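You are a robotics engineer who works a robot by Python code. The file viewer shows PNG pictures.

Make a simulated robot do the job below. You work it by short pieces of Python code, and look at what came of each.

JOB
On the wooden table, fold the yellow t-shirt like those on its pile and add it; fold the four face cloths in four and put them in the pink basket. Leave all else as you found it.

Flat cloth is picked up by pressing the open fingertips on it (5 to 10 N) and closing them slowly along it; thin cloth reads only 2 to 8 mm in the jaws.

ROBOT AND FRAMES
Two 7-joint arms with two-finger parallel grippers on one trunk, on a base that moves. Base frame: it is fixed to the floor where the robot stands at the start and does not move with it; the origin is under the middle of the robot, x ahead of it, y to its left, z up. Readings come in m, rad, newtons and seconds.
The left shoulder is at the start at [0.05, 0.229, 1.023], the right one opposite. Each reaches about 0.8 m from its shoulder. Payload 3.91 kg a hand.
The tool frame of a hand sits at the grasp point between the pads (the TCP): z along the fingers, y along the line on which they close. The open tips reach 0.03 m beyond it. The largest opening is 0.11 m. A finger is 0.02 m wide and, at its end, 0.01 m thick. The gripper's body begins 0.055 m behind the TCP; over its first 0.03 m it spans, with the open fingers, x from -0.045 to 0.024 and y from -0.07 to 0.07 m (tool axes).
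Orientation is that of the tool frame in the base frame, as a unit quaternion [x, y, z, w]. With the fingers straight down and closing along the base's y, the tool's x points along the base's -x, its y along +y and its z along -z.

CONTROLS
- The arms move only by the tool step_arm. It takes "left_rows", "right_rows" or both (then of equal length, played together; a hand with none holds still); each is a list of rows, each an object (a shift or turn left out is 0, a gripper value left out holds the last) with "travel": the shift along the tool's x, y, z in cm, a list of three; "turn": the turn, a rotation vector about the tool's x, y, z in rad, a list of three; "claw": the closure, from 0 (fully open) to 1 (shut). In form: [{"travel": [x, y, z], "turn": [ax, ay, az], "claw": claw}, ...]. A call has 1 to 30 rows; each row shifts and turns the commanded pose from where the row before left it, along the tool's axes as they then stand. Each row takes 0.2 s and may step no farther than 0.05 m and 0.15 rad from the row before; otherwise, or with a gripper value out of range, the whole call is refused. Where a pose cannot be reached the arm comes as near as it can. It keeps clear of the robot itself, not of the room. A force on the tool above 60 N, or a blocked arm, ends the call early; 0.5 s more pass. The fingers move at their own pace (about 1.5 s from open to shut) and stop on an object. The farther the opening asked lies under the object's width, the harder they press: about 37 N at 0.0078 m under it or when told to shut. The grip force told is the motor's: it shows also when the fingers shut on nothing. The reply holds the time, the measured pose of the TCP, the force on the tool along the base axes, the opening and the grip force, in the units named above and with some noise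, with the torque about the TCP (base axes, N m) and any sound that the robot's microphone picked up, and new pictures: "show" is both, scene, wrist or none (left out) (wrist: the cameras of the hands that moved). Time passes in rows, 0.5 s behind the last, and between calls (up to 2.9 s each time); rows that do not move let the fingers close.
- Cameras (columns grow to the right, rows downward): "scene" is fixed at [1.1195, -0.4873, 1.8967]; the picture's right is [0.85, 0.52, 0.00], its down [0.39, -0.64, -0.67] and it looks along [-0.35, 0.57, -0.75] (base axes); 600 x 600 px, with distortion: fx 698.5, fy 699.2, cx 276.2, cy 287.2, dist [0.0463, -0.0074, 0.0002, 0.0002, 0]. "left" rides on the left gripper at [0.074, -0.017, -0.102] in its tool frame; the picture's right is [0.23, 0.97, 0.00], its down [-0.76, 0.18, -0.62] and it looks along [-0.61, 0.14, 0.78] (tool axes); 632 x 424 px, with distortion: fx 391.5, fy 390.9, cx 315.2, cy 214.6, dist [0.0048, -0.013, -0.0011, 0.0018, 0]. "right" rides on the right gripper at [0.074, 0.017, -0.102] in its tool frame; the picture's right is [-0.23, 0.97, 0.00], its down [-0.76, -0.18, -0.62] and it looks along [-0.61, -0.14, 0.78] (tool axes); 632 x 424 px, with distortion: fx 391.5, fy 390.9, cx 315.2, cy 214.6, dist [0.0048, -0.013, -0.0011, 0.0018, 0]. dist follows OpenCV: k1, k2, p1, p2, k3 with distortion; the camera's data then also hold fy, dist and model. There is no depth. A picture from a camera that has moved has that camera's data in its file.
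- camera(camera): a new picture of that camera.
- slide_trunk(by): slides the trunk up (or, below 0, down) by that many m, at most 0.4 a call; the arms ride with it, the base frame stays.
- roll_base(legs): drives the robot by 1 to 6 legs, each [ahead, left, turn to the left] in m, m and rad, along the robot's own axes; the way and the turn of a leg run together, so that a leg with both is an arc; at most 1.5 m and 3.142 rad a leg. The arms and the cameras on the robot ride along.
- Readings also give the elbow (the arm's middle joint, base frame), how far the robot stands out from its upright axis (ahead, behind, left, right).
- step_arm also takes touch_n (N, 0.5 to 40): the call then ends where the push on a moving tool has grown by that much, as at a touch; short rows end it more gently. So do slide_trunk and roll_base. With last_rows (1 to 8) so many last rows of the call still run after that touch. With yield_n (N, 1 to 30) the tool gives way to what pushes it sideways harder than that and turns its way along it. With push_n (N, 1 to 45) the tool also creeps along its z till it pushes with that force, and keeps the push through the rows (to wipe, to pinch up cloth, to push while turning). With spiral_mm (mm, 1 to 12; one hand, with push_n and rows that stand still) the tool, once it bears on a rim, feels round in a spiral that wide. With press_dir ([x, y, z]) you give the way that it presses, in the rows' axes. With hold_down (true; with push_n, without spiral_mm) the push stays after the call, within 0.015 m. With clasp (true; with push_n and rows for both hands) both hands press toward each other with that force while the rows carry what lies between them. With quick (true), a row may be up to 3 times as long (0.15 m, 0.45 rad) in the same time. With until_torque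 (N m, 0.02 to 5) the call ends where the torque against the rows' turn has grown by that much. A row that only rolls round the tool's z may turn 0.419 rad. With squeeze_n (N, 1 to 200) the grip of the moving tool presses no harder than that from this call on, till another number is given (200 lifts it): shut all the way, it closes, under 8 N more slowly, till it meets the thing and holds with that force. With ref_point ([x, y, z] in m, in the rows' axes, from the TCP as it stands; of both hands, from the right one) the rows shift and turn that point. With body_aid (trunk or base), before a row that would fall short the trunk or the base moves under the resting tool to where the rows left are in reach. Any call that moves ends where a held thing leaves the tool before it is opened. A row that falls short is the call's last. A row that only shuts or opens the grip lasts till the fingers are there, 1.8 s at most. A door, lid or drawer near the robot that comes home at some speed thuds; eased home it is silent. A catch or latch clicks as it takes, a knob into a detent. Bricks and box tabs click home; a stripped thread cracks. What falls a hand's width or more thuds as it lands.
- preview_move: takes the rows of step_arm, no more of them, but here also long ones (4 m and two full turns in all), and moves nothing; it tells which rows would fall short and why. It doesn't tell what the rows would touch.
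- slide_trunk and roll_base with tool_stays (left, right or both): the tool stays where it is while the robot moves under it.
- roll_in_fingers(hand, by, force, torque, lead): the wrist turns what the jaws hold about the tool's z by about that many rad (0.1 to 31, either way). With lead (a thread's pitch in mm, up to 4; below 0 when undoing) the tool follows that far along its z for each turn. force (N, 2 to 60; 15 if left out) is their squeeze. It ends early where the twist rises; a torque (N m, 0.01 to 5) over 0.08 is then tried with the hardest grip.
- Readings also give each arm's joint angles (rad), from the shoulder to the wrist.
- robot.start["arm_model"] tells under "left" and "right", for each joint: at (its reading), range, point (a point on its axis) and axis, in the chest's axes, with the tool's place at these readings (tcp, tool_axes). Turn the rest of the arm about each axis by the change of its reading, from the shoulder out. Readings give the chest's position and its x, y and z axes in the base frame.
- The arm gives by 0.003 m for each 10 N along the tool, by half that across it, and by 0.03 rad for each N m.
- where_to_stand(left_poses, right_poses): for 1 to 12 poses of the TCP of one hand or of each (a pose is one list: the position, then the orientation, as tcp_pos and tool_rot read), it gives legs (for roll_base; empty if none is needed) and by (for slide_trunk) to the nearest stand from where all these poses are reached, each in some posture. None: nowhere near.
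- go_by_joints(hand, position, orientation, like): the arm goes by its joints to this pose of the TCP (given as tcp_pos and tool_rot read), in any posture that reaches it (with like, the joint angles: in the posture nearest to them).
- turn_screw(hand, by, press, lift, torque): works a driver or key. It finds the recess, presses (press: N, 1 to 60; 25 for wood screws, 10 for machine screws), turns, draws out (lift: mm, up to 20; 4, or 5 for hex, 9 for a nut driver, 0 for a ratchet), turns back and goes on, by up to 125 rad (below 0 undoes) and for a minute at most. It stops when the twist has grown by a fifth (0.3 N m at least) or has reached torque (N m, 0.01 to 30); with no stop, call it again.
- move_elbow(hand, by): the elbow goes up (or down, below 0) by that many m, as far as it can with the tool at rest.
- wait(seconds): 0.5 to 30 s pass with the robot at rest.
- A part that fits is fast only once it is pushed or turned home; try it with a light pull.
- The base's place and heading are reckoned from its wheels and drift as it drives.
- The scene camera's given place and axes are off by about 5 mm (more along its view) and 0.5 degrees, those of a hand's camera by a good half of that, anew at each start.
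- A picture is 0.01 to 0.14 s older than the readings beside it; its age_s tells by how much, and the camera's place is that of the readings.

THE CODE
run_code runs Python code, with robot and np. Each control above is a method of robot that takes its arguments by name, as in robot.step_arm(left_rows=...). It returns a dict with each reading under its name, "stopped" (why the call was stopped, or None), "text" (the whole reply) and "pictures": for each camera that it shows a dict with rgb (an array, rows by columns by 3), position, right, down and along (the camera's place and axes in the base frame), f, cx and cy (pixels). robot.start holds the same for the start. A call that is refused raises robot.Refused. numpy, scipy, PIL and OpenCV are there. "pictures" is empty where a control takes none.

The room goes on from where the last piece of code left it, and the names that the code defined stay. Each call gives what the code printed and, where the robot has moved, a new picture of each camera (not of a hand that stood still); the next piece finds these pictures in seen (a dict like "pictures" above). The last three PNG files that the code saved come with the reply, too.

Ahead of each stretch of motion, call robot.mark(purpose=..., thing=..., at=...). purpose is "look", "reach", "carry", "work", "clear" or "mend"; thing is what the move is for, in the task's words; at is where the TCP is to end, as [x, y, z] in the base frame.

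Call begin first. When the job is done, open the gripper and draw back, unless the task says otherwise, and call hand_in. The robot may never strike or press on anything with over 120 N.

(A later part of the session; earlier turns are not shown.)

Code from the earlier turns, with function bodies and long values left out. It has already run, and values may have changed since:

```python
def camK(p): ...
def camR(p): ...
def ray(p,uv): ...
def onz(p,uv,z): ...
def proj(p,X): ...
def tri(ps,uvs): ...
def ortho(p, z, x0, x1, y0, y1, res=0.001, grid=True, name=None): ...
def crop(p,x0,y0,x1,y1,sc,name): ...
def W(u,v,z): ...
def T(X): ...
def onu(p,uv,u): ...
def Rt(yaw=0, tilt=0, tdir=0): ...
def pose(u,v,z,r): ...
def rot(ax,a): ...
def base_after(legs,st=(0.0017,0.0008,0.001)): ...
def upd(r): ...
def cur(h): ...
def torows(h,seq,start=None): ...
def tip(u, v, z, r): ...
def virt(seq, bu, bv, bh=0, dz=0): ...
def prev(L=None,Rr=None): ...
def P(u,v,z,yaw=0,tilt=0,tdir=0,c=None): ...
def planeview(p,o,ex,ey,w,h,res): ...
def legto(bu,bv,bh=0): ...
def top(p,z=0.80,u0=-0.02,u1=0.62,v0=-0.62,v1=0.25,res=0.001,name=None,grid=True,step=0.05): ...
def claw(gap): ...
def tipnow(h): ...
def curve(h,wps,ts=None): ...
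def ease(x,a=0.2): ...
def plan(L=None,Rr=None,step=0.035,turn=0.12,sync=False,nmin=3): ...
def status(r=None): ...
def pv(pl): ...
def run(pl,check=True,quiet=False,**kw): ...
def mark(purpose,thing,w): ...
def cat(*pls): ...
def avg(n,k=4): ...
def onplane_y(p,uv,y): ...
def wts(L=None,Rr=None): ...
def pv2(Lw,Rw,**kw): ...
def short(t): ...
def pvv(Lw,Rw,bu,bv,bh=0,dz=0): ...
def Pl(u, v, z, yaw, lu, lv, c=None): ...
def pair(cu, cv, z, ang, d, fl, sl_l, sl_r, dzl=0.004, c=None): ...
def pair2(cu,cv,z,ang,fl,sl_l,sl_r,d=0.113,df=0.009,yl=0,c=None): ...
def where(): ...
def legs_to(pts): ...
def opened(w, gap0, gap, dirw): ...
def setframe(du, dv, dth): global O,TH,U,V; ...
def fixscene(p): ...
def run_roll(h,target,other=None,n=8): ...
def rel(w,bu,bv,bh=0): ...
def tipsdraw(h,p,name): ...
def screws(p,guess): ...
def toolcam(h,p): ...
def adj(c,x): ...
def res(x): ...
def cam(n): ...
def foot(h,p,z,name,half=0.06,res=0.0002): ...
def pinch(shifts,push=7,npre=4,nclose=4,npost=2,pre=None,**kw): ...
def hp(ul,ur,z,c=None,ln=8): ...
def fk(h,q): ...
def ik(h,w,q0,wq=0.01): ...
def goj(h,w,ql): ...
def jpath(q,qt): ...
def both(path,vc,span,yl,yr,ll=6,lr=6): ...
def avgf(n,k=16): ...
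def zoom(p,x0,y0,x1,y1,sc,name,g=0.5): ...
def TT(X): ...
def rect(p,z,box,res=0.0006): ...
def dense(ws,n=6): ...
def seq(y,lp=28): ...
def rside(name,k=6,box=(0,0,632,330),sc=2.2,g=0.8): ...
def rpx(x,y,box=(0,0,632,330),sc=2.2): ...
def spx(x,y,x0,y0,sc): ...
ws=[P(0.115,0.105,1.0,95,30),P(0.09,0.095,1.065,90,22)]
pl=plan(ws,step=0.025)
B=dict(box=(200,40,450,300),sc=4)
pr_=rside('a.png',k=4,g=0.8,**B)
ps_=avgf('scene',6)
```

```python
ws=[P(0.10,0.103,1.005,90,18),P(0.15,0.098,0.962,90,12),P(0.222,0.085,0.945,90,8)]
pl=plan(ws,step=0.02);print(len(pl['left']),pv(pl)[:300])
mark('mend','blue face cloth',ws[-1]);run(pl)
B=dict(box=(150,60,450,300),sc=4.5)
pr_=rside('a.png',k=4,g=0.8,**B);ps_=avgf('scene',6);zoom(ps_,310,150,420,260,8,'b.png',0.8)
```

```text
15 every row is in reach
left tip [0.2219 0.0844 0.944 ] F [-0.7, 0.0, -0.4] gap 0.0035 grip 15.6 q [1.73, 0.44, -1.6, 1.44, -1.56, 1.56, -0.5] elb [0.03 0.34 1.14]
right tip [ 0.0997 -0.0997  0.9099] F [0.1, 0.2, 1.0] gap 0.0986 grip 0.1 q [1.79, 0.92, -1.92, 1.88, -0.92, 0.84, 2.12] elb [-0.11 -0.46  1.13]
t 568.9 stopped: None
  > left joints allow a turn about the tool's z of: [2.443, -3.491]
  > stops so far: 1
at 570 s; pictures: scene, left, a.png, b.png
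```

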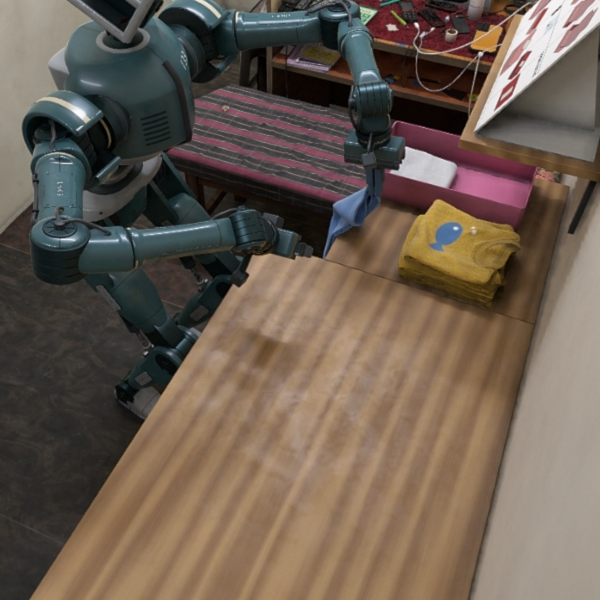

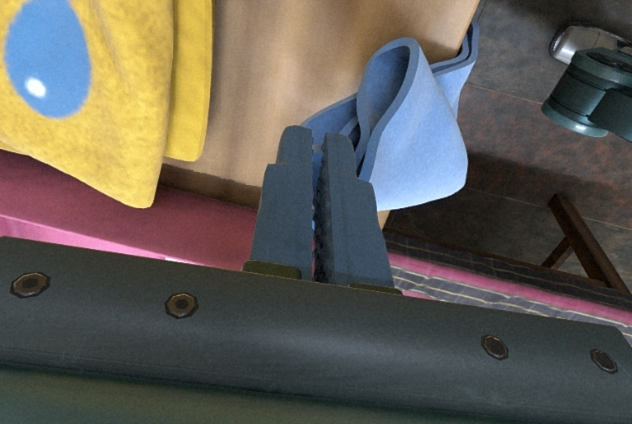

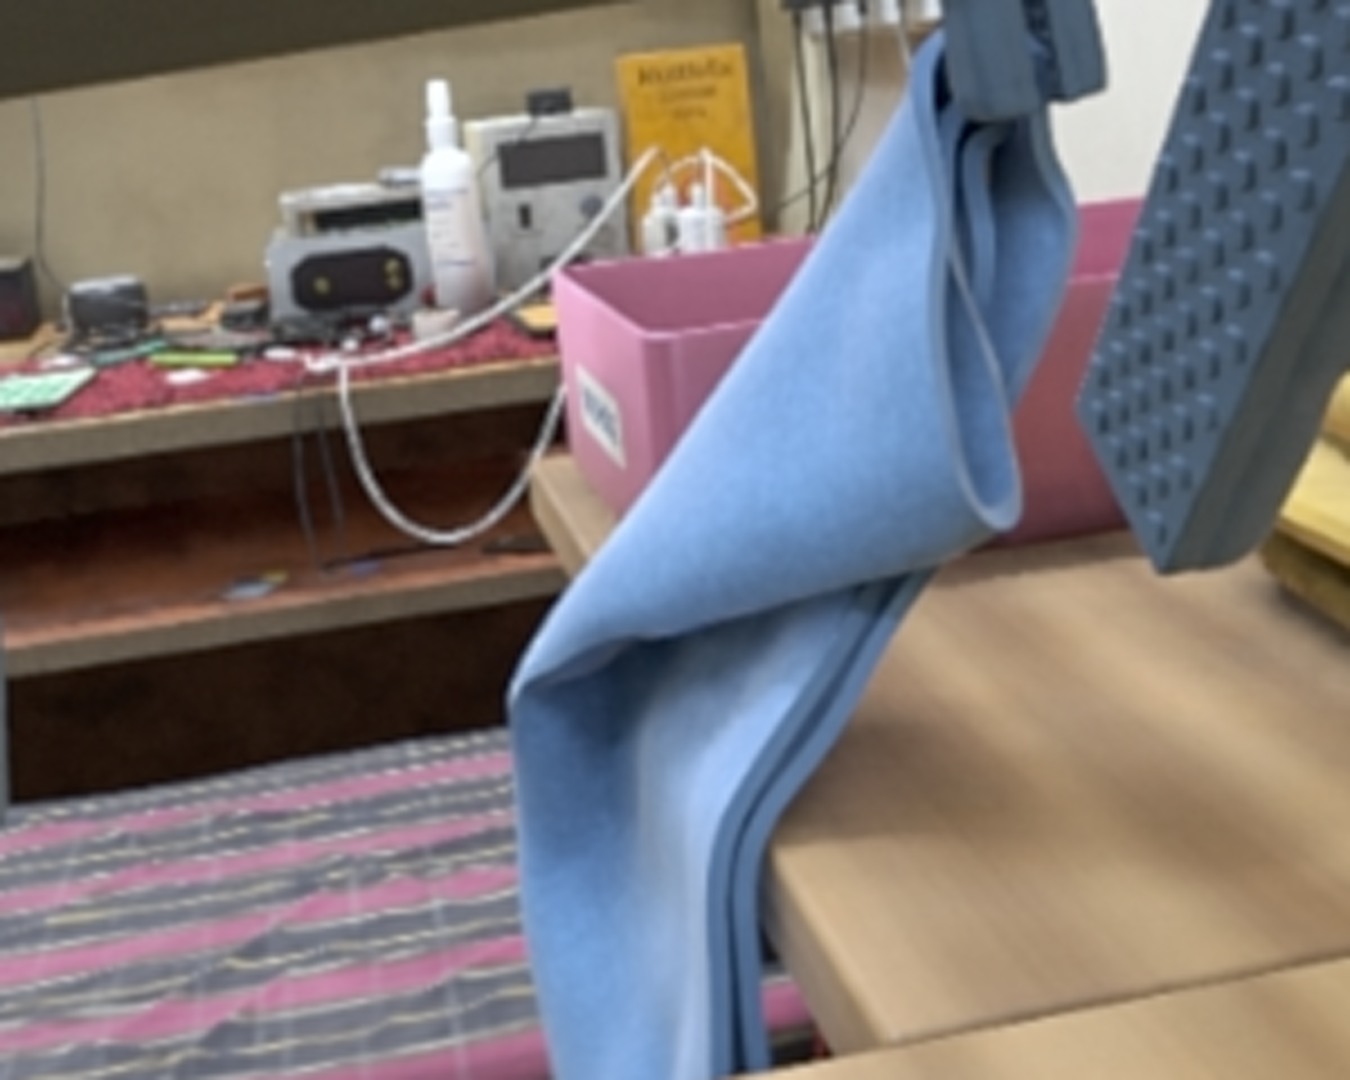

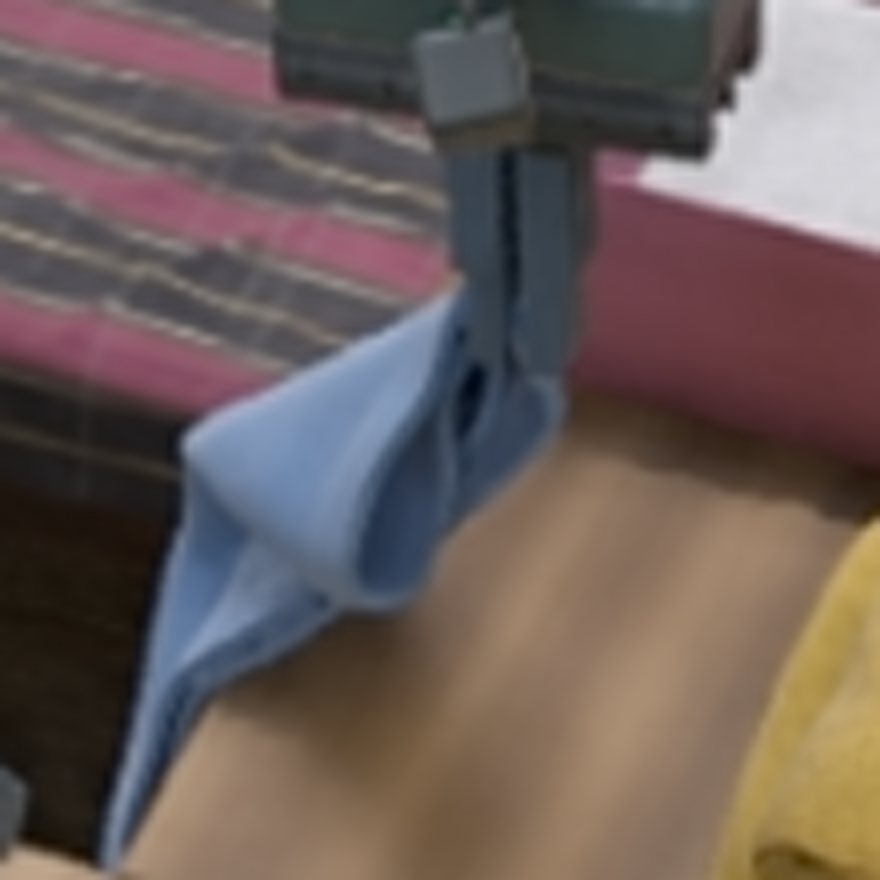

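```python
pL=avgf('left',4);pr_=rside('a.png',k=4,g=0.8,**B);zoom(pL,280,10,500,230,4.5,'c.png',0.8)
for nm,a,b in[('loop bottom',rpx(1000,528,**B),np.array([405,39.])),('kink',rpx(512,700,**B),np.array([467,190.])),('loop -u side',rpx(935,400,**B),np.array([405,85.])),('loop +u side',rpx(1015,440,**B),np.array([366,70.]))]:
    X,e=tri([pr_,pL],[a,b]);print(nm,TT(X),e)
X,e=tri([pr_,ps_],[rpx(1000,528,**B),spx(392,606,310,150,8)]);print(TT(X),e)
```

```text
loop bottom [0.1947 0.0528 0.8644] [array([1.1, 0.2]), array([-1.4, -1.4])]
kink [0.1058 0.1517 0.8121] [array([1.9, 0.8]), array([-2.3, -2. ])]
loop -u side [0.1897 0.0678 0.887 ] [array([0.7, 0.1]), array([-0.9, -0.9])]
loop +u side [0.2075 0.07   0.8758] [array([-1.1, -0.1]), array([1.4, 1.3])]
[0.1998 0.0667 0.8609] [array([1.2, 0.9]), array([0.3, 0.6])]
at 570 s; pictures: a.png, c.png
```

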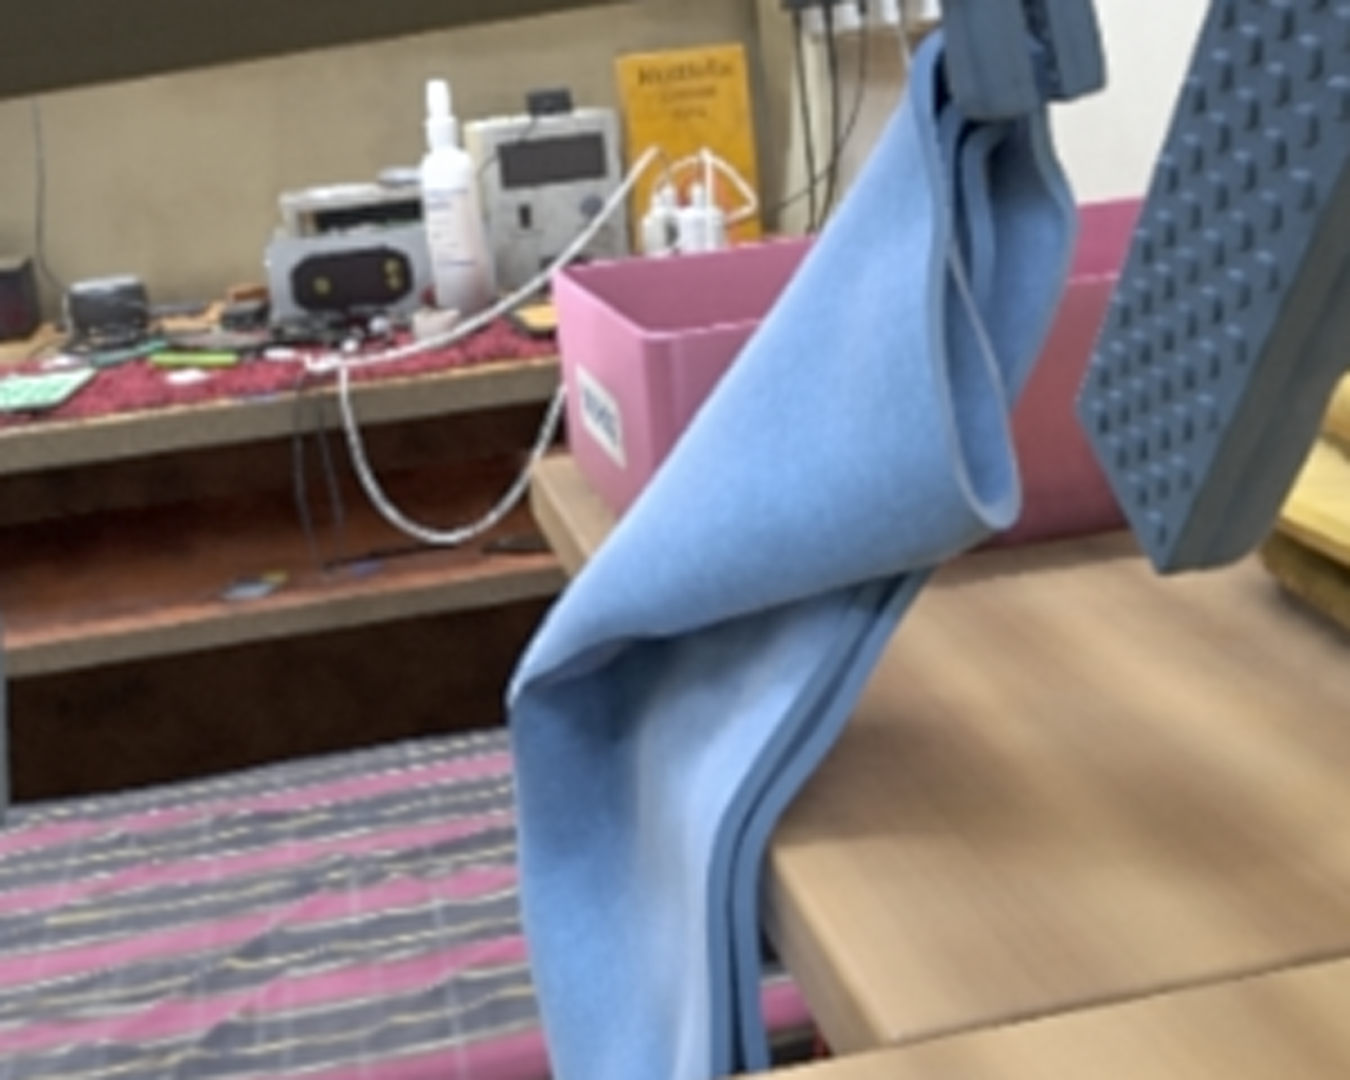

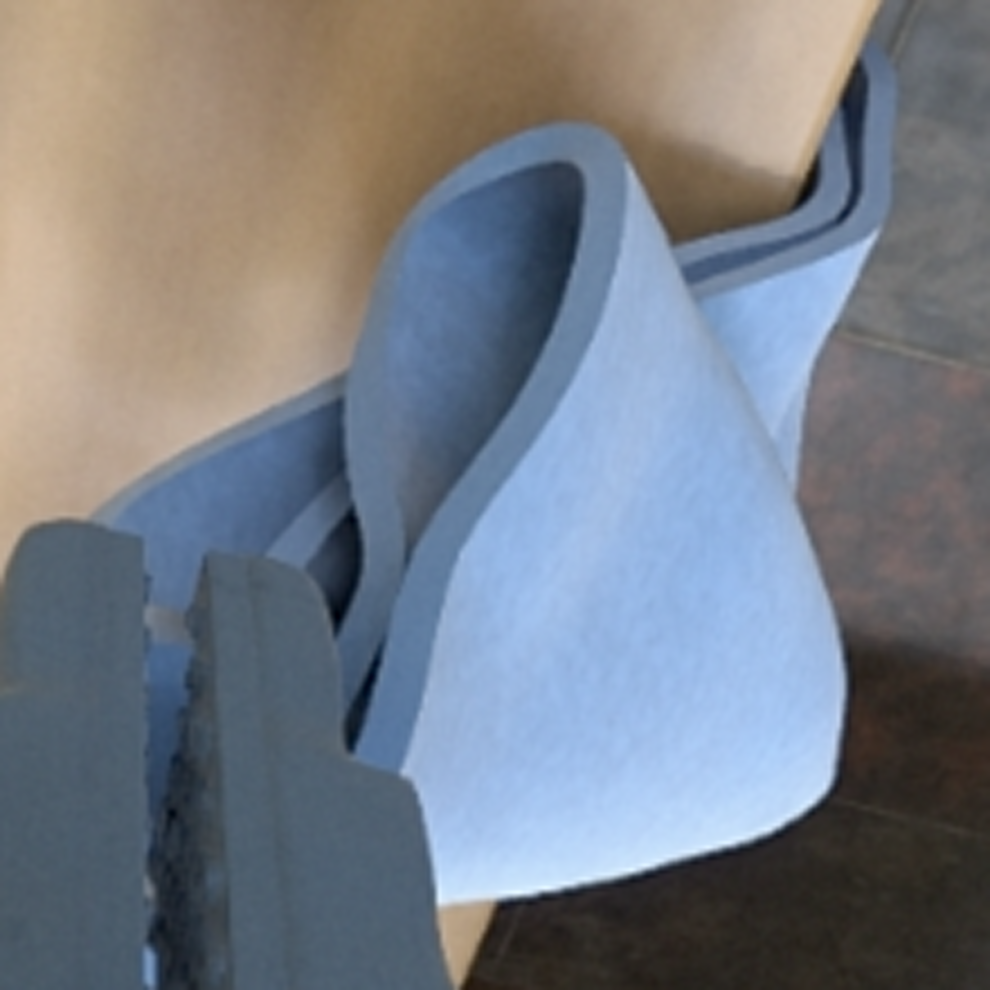

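```python
ws=[Pl(0.17,0.105,1.03,110,10,0),Pl(0.125,0.135,1.09,175,10,-4),Pl(0.11,0.145,1.10,240,10,-8)]
wr=[Pl(0.10,-0.095,0.94,-268,2,43),Pl(0.10,-0.085,0.97,-268,2,44),Pl(0.10,-0.07,0.985,-268,2,45,claw(0.055))]
pl=plan(ws,wr,step=0.03,turn=0.13);print(len(pl['left']),pv(pl)[:300])
mark('mend','blue face cloth',ws[-1]);run(pl)
```

```text
26 every row is in reach
left tip [0.1108 0.1454 1.1013] F [-0.2, 0.1, -0.3] gap 0.003 grip 14.3 q [2.14, 0.77, -1.57, 1.81, -1.17, 1.66, 2.22] elb [-0.05  0.43  1.22]
right tip [ 0.1001 -0.0714  0.985 ] F [0.0, 0.4, 1.0] gap 0.0557 grip 0.1 q [1.88, 0.88, -1.82, 1.88, -0.83, 0.9, 2.22] elb [-0.11 -0.45  1.16]
t 575.4 stopped: None
  > left joints allow a turn about the tool's z of: [5.236, -0.873]
  > right joints allow a turn about the tool's z of: [1.396, -5.411]
  > stops so far: 1
at 575 s; pictures: scene, right, left
```

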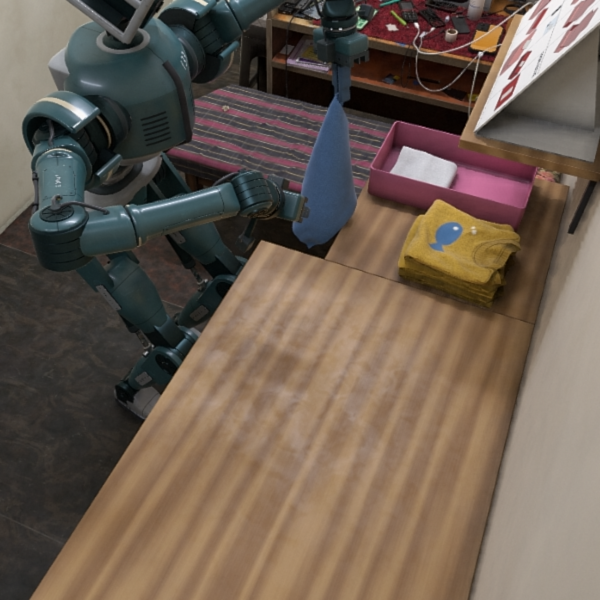

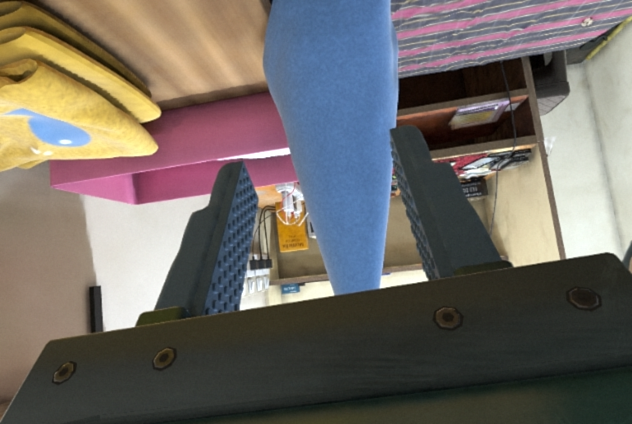

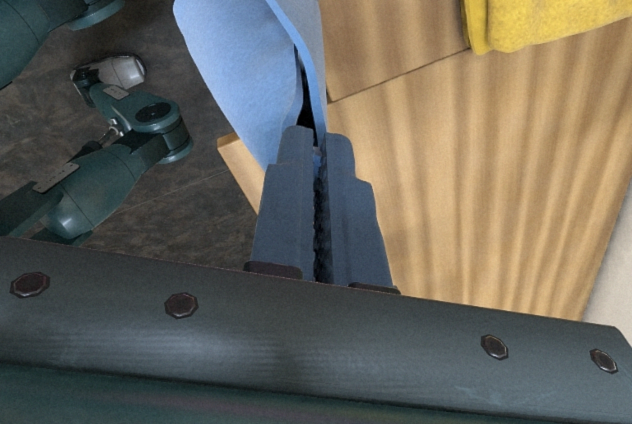

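```python
B=dict(box=(130,0,520,300),sc=3.4)
pr_=rside('a.png',k=4,g=0.8,**B);ps_=avgf('scene',6);zoom(ps_,280,90,400,250,6.5,'b.png',0.8);pL=avgf('left',4);zoom(pL,130,0,520,280,3,'c.png',0.8)
```

```text
at 578 s; pictures: a.png, b.png, c.png
```

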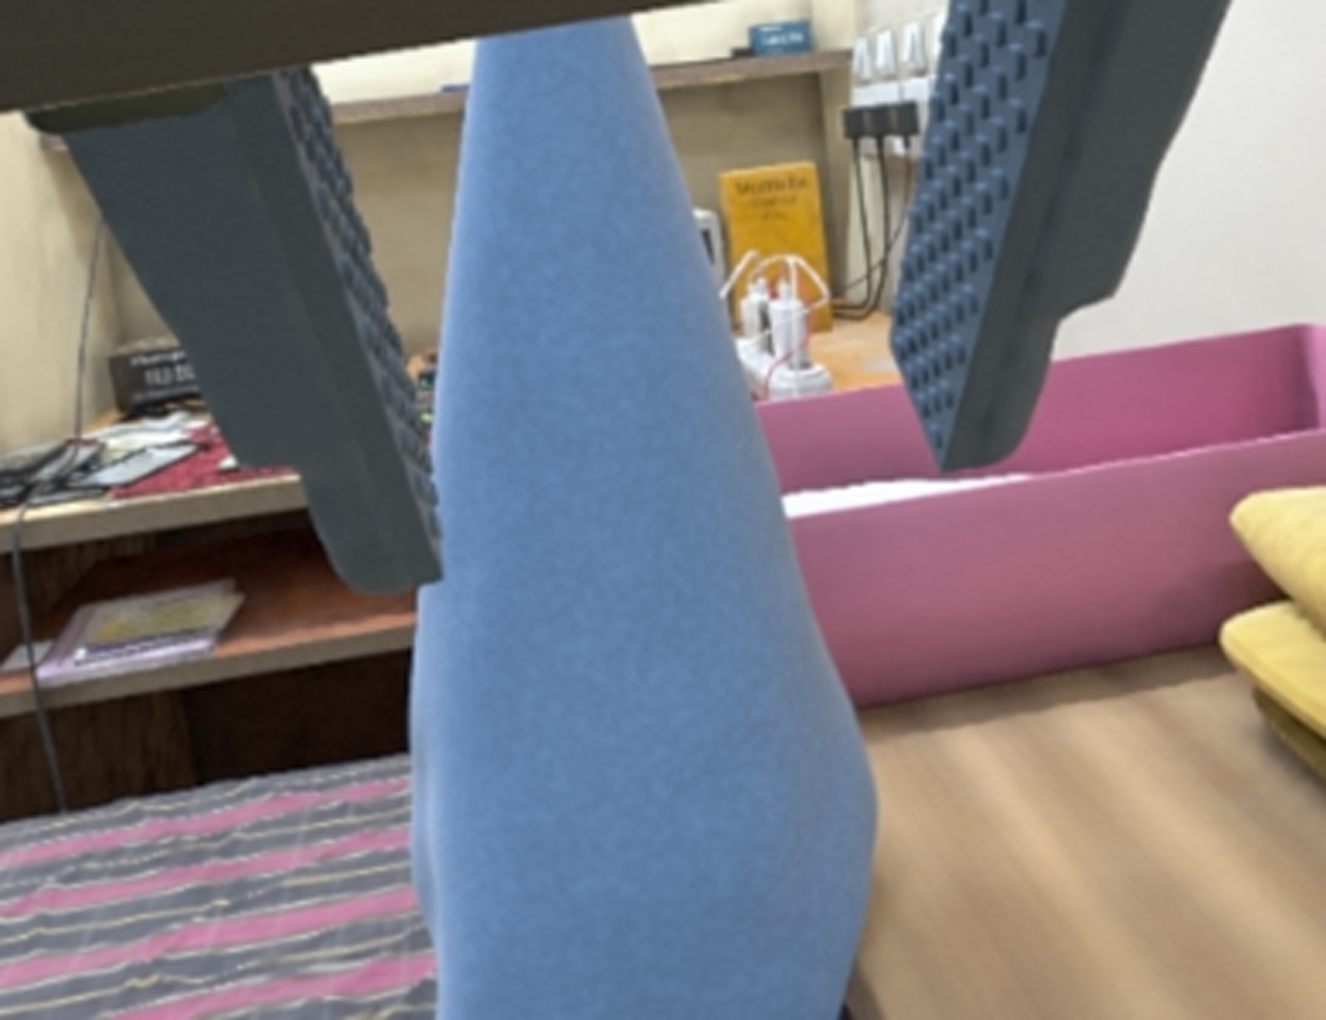

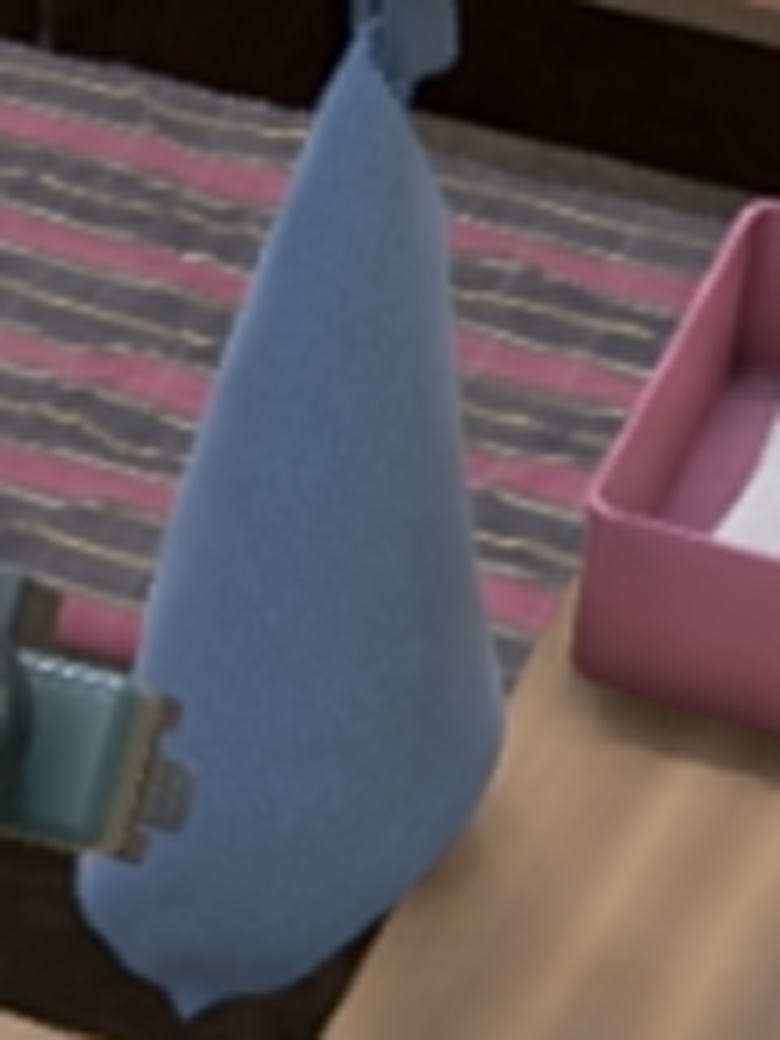

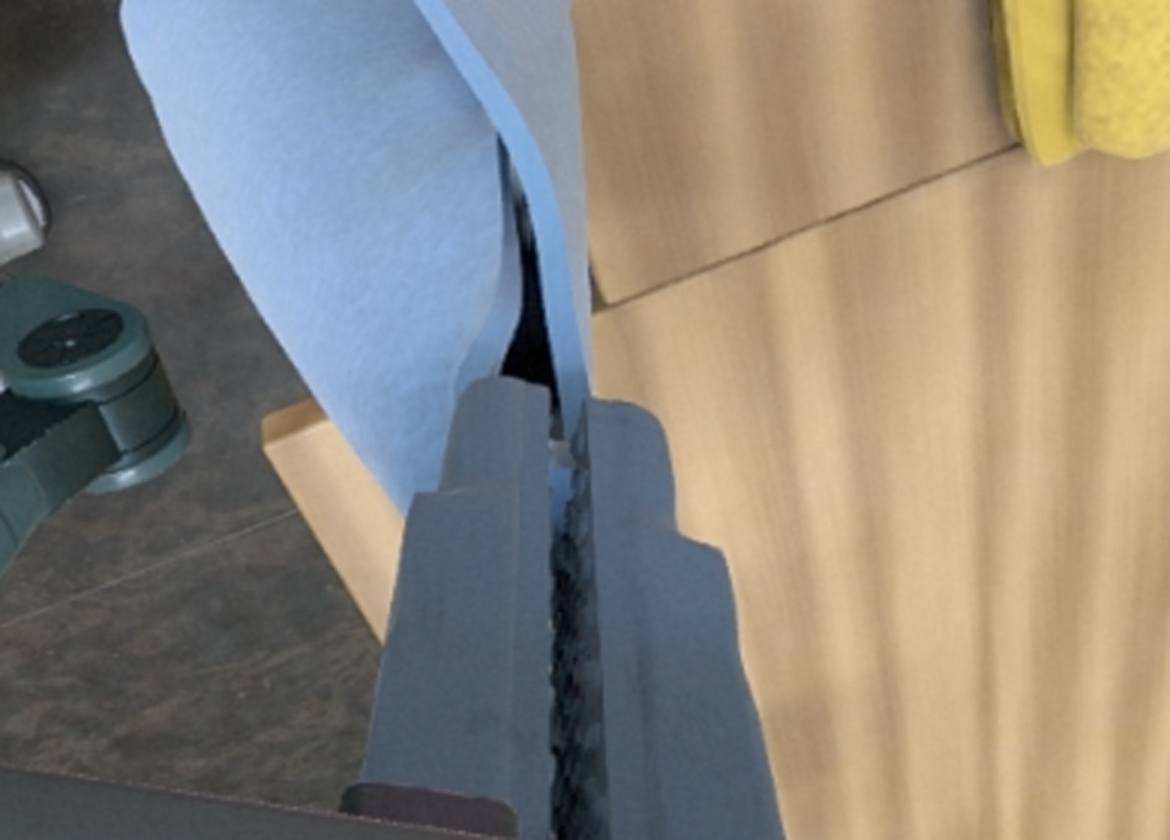

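```python
ws=[Pl(0.115,0.145,1.17,180,12,-4),Pl(0.12,0.15,1.20,100,14,0)]
pl=plan(ws,step=0.03,turn=0.13);print(len(pl['left']),pv(pl)[:300])
mark('mend','blue face cloth',ws[-1]);run(pl,squeeze_n=30)
```

```text
24 every row is in reach
left tip [0.1203 0.1505 1.1993] F [-0.3, -0.1, -0.2] gap 0.0026 grip 36.8 q [2.4, 0.59, -1.67, 1.53, -1.1, 1.83, -0.35] elb [-0.07  0.39  1.29]
right tip [ 0.1001 -0.0714  0.985 ] F [-0.1, 0.2, 0.9] gap 0.0557 grip 0.0 q [1.88, 0.88, -1.82, 1.88, -0.83, 0.9, 2.22] elb [-0.11 -0.45  1.16]
t 582.6 stopped: None
  > left joints allow a turn about the tool's z of: [2.618, -3.665]
  > stops so far: 1
at 583 s; pictures: scene, left
```

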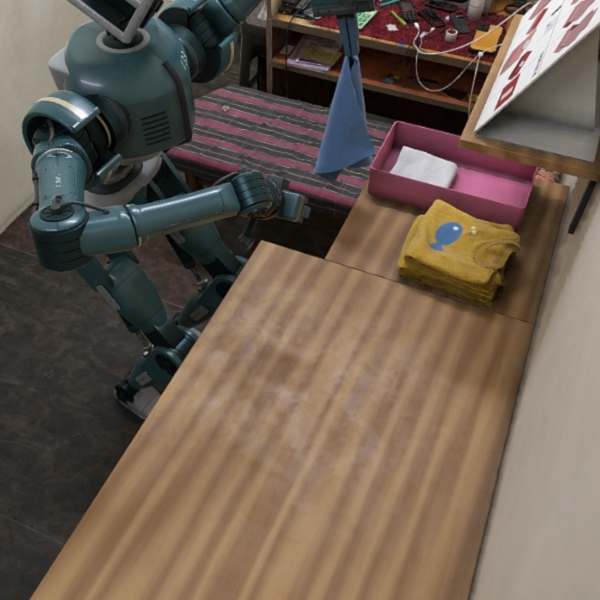

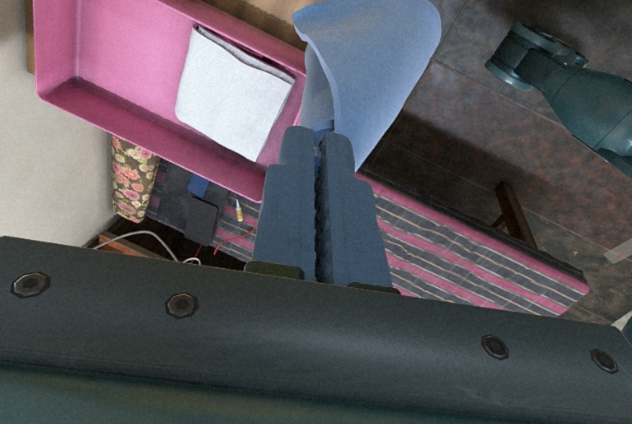

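```python
B=dict(box=(130,0,520,300),sc=3.4)
pr_=rside('a.png',k=4,g=0.8,**B);ps_=avgf('scene',6);zoom(ps_,280,50,400,230,6,'b.png',0.8);pL=avgf('left',4);zoom(pL,130,0,520,280,3,'c.png',0.8)
```

```text
at 584 s; pictures: a.png, b.png, c.png
```

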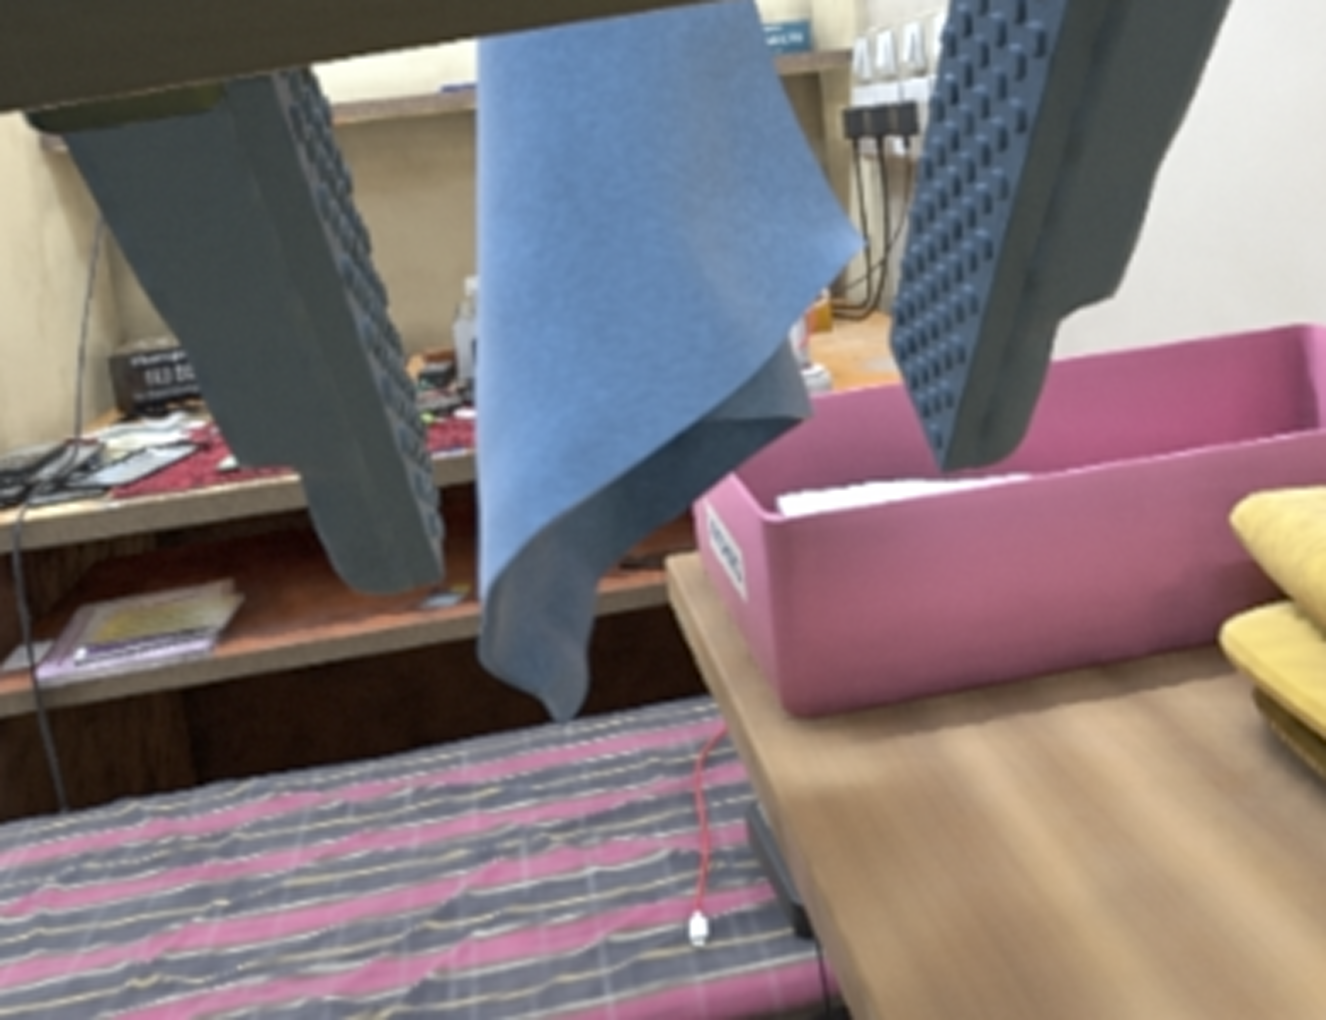

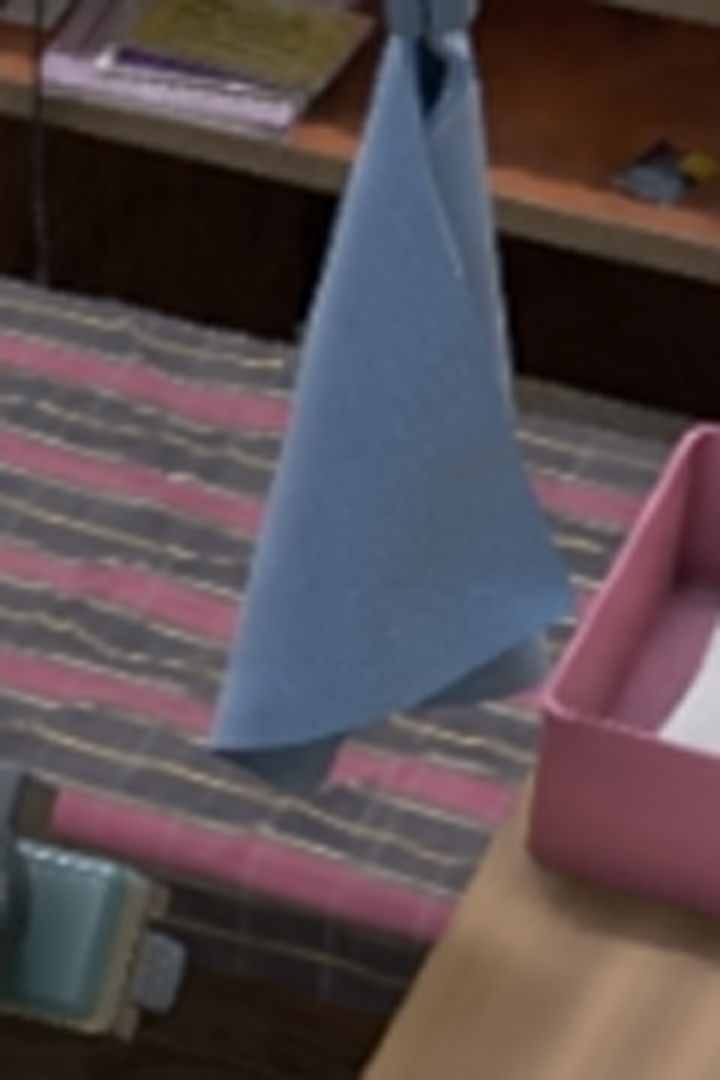

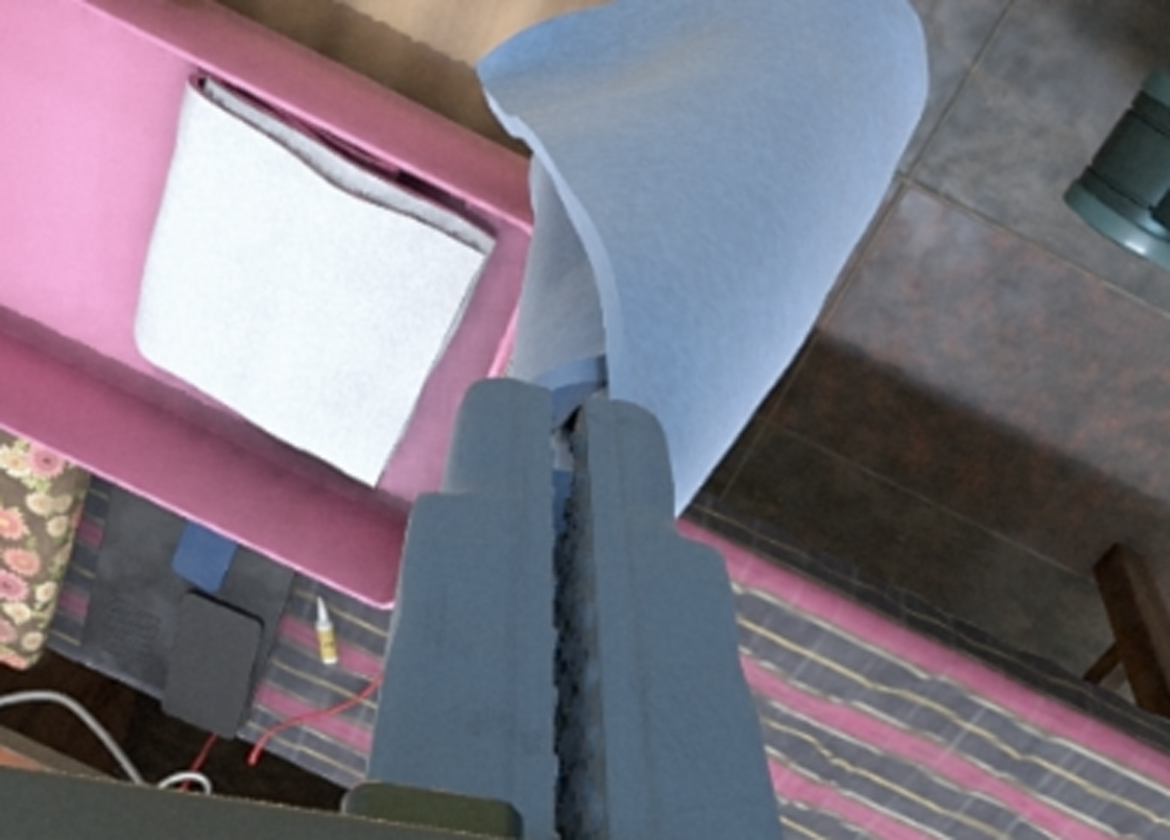

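```python
X,e=tri([pr_,ps_,pL],[rpx(862,243,**B),spx(574,606,280,50,6),spx(478,68,130,0,3)]);print(TT(X),e)
def curve3(pa,pxa,pb,polyb):
    polyb=np.array(polyb,float);d=np.vstack([np.linspace(a,b,40) for a,b in zip(polyb[:-1],polyb[1:])]);out=[]
    for a in pxa:
        best=min((tri([pa,pb],[a,b]) for b in d),key=lambda t:np.abs(t[1]).sum());out.append(TT(best[0]));print(out[-1],np.abs(best[1]).sum().round(1))
    return out
print('bottom edge');curve3(pr_,[rpx(*q,**B) for q in[(830,290),(785,340),(700,418),(600,490),(520,552)]],ps_,[spx(*q,280,50,6) for q in[(574,606),(540,633),(480,668),(420,703),(340,738),(270,750),(214,748)]])
print('up edge');curve3(pr_,[rpx(*q,**B) for q in[(830,185),(790,100),(760,20)]],ps_,[spx(*q,280,50,6) for q in[(574,606),(545,530),(515,430),(490,345),(455,260),(430,180)]])
```

```text
[0.1901 0.1641 0.9853] [array([-0.2,  2.4]), array([-0.2,  1.6]), array([-0. ,  2.7])]
bottom edge
[0.1798 0.1737 0.9693] 1.7
[0.1624 0.163  0.957 ] 0.0
[0.1284 0.1204 0.9467] 0.0
[0.0992 0.1144 0.9332] 0.0
[0.0763 0.1279 0.9163] 0.0
up edge
[0.1826 0.1669 1.0012] 0.4
[0.1724 0.164  1.0281] 0.2
[0.1653 0.1596 1.0519] 0.1
at 584 s; pictures: none, as the robot has not moved
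```

```python
ws=[Pl(0.117,0.135,1.20,45,8,-9),Pl(0.112,0.115,1.20,-12,0,-13)]
wr=[Pl(0.10,-0.05,1.0,-269,1,54),Pl(0.10,-0.015,1.02,-270,0,62,claw(0.05))]
pl=plan(ws,wr,step=0.03,turn=0.11);print(len(pl['left']),pv(pl)[:300])
mark('mend','blue face cloth',wr[-1]);run(pl)
```

```text
23 every row is in reach
left tip [0.112  0.1146 1.1999] F [-0.1, -0.2, -0.2] gap 0.0026 grip 37.5 q [2.22, 0.56, -1.49, 1.37, -0.95, 1.87, -2.26] elb [-0.03  0.38  1.26]
right tip [ 0.0996 -0.0145  1.0202] F [-0.1, -0.2, 1.1] gap 0.0498 grip 0.1 q [1.72, 0.83, -1.68, 1.86, -0.62, 0.75, 2.12] elb [-0.09 -0.44  1.13]
t 588.8 stopped: None
  > left joints allow a turn about the tool's z of: [0.698, -5.76]
  > right joints allow a turn about the tool's z of: [1.745, -5.585]
  > stops so far: 1
at 589 s; pictures: scene, right, left
```

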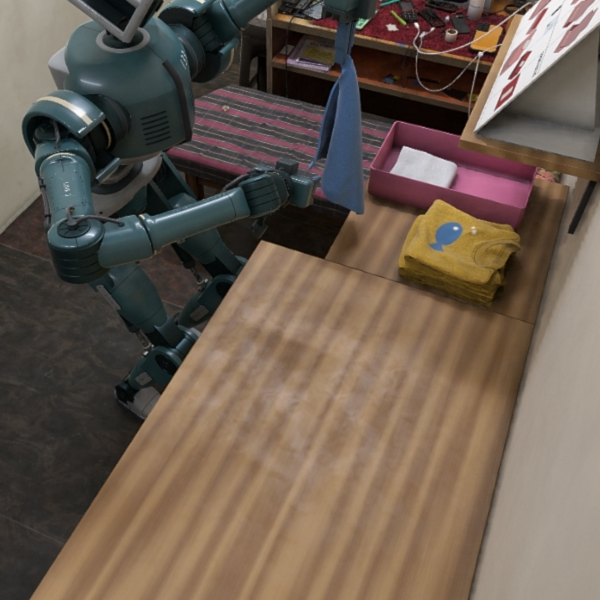

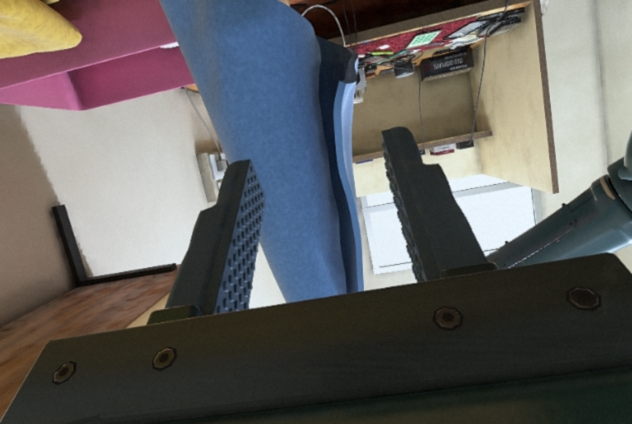

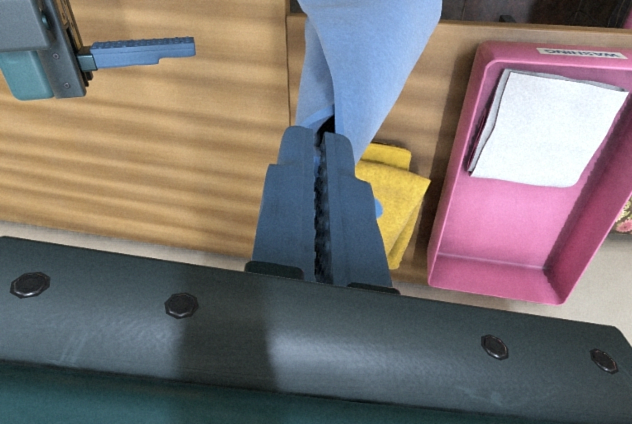

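```python
B=dict(box=(130,0,520,300),sc=3.4)
pr_=rside('a.png',k=4,g=0.8,**B);ps_=avgf('scene',6);zoom(ps_,260,50,380,230,6,'b.png',0.8);pL=avgf('left',4);zoom(pL,130,0,520,280,3,'c.png',0.8)
```

```text
at 591 s; pictures: a.png, b.png, c.png
```

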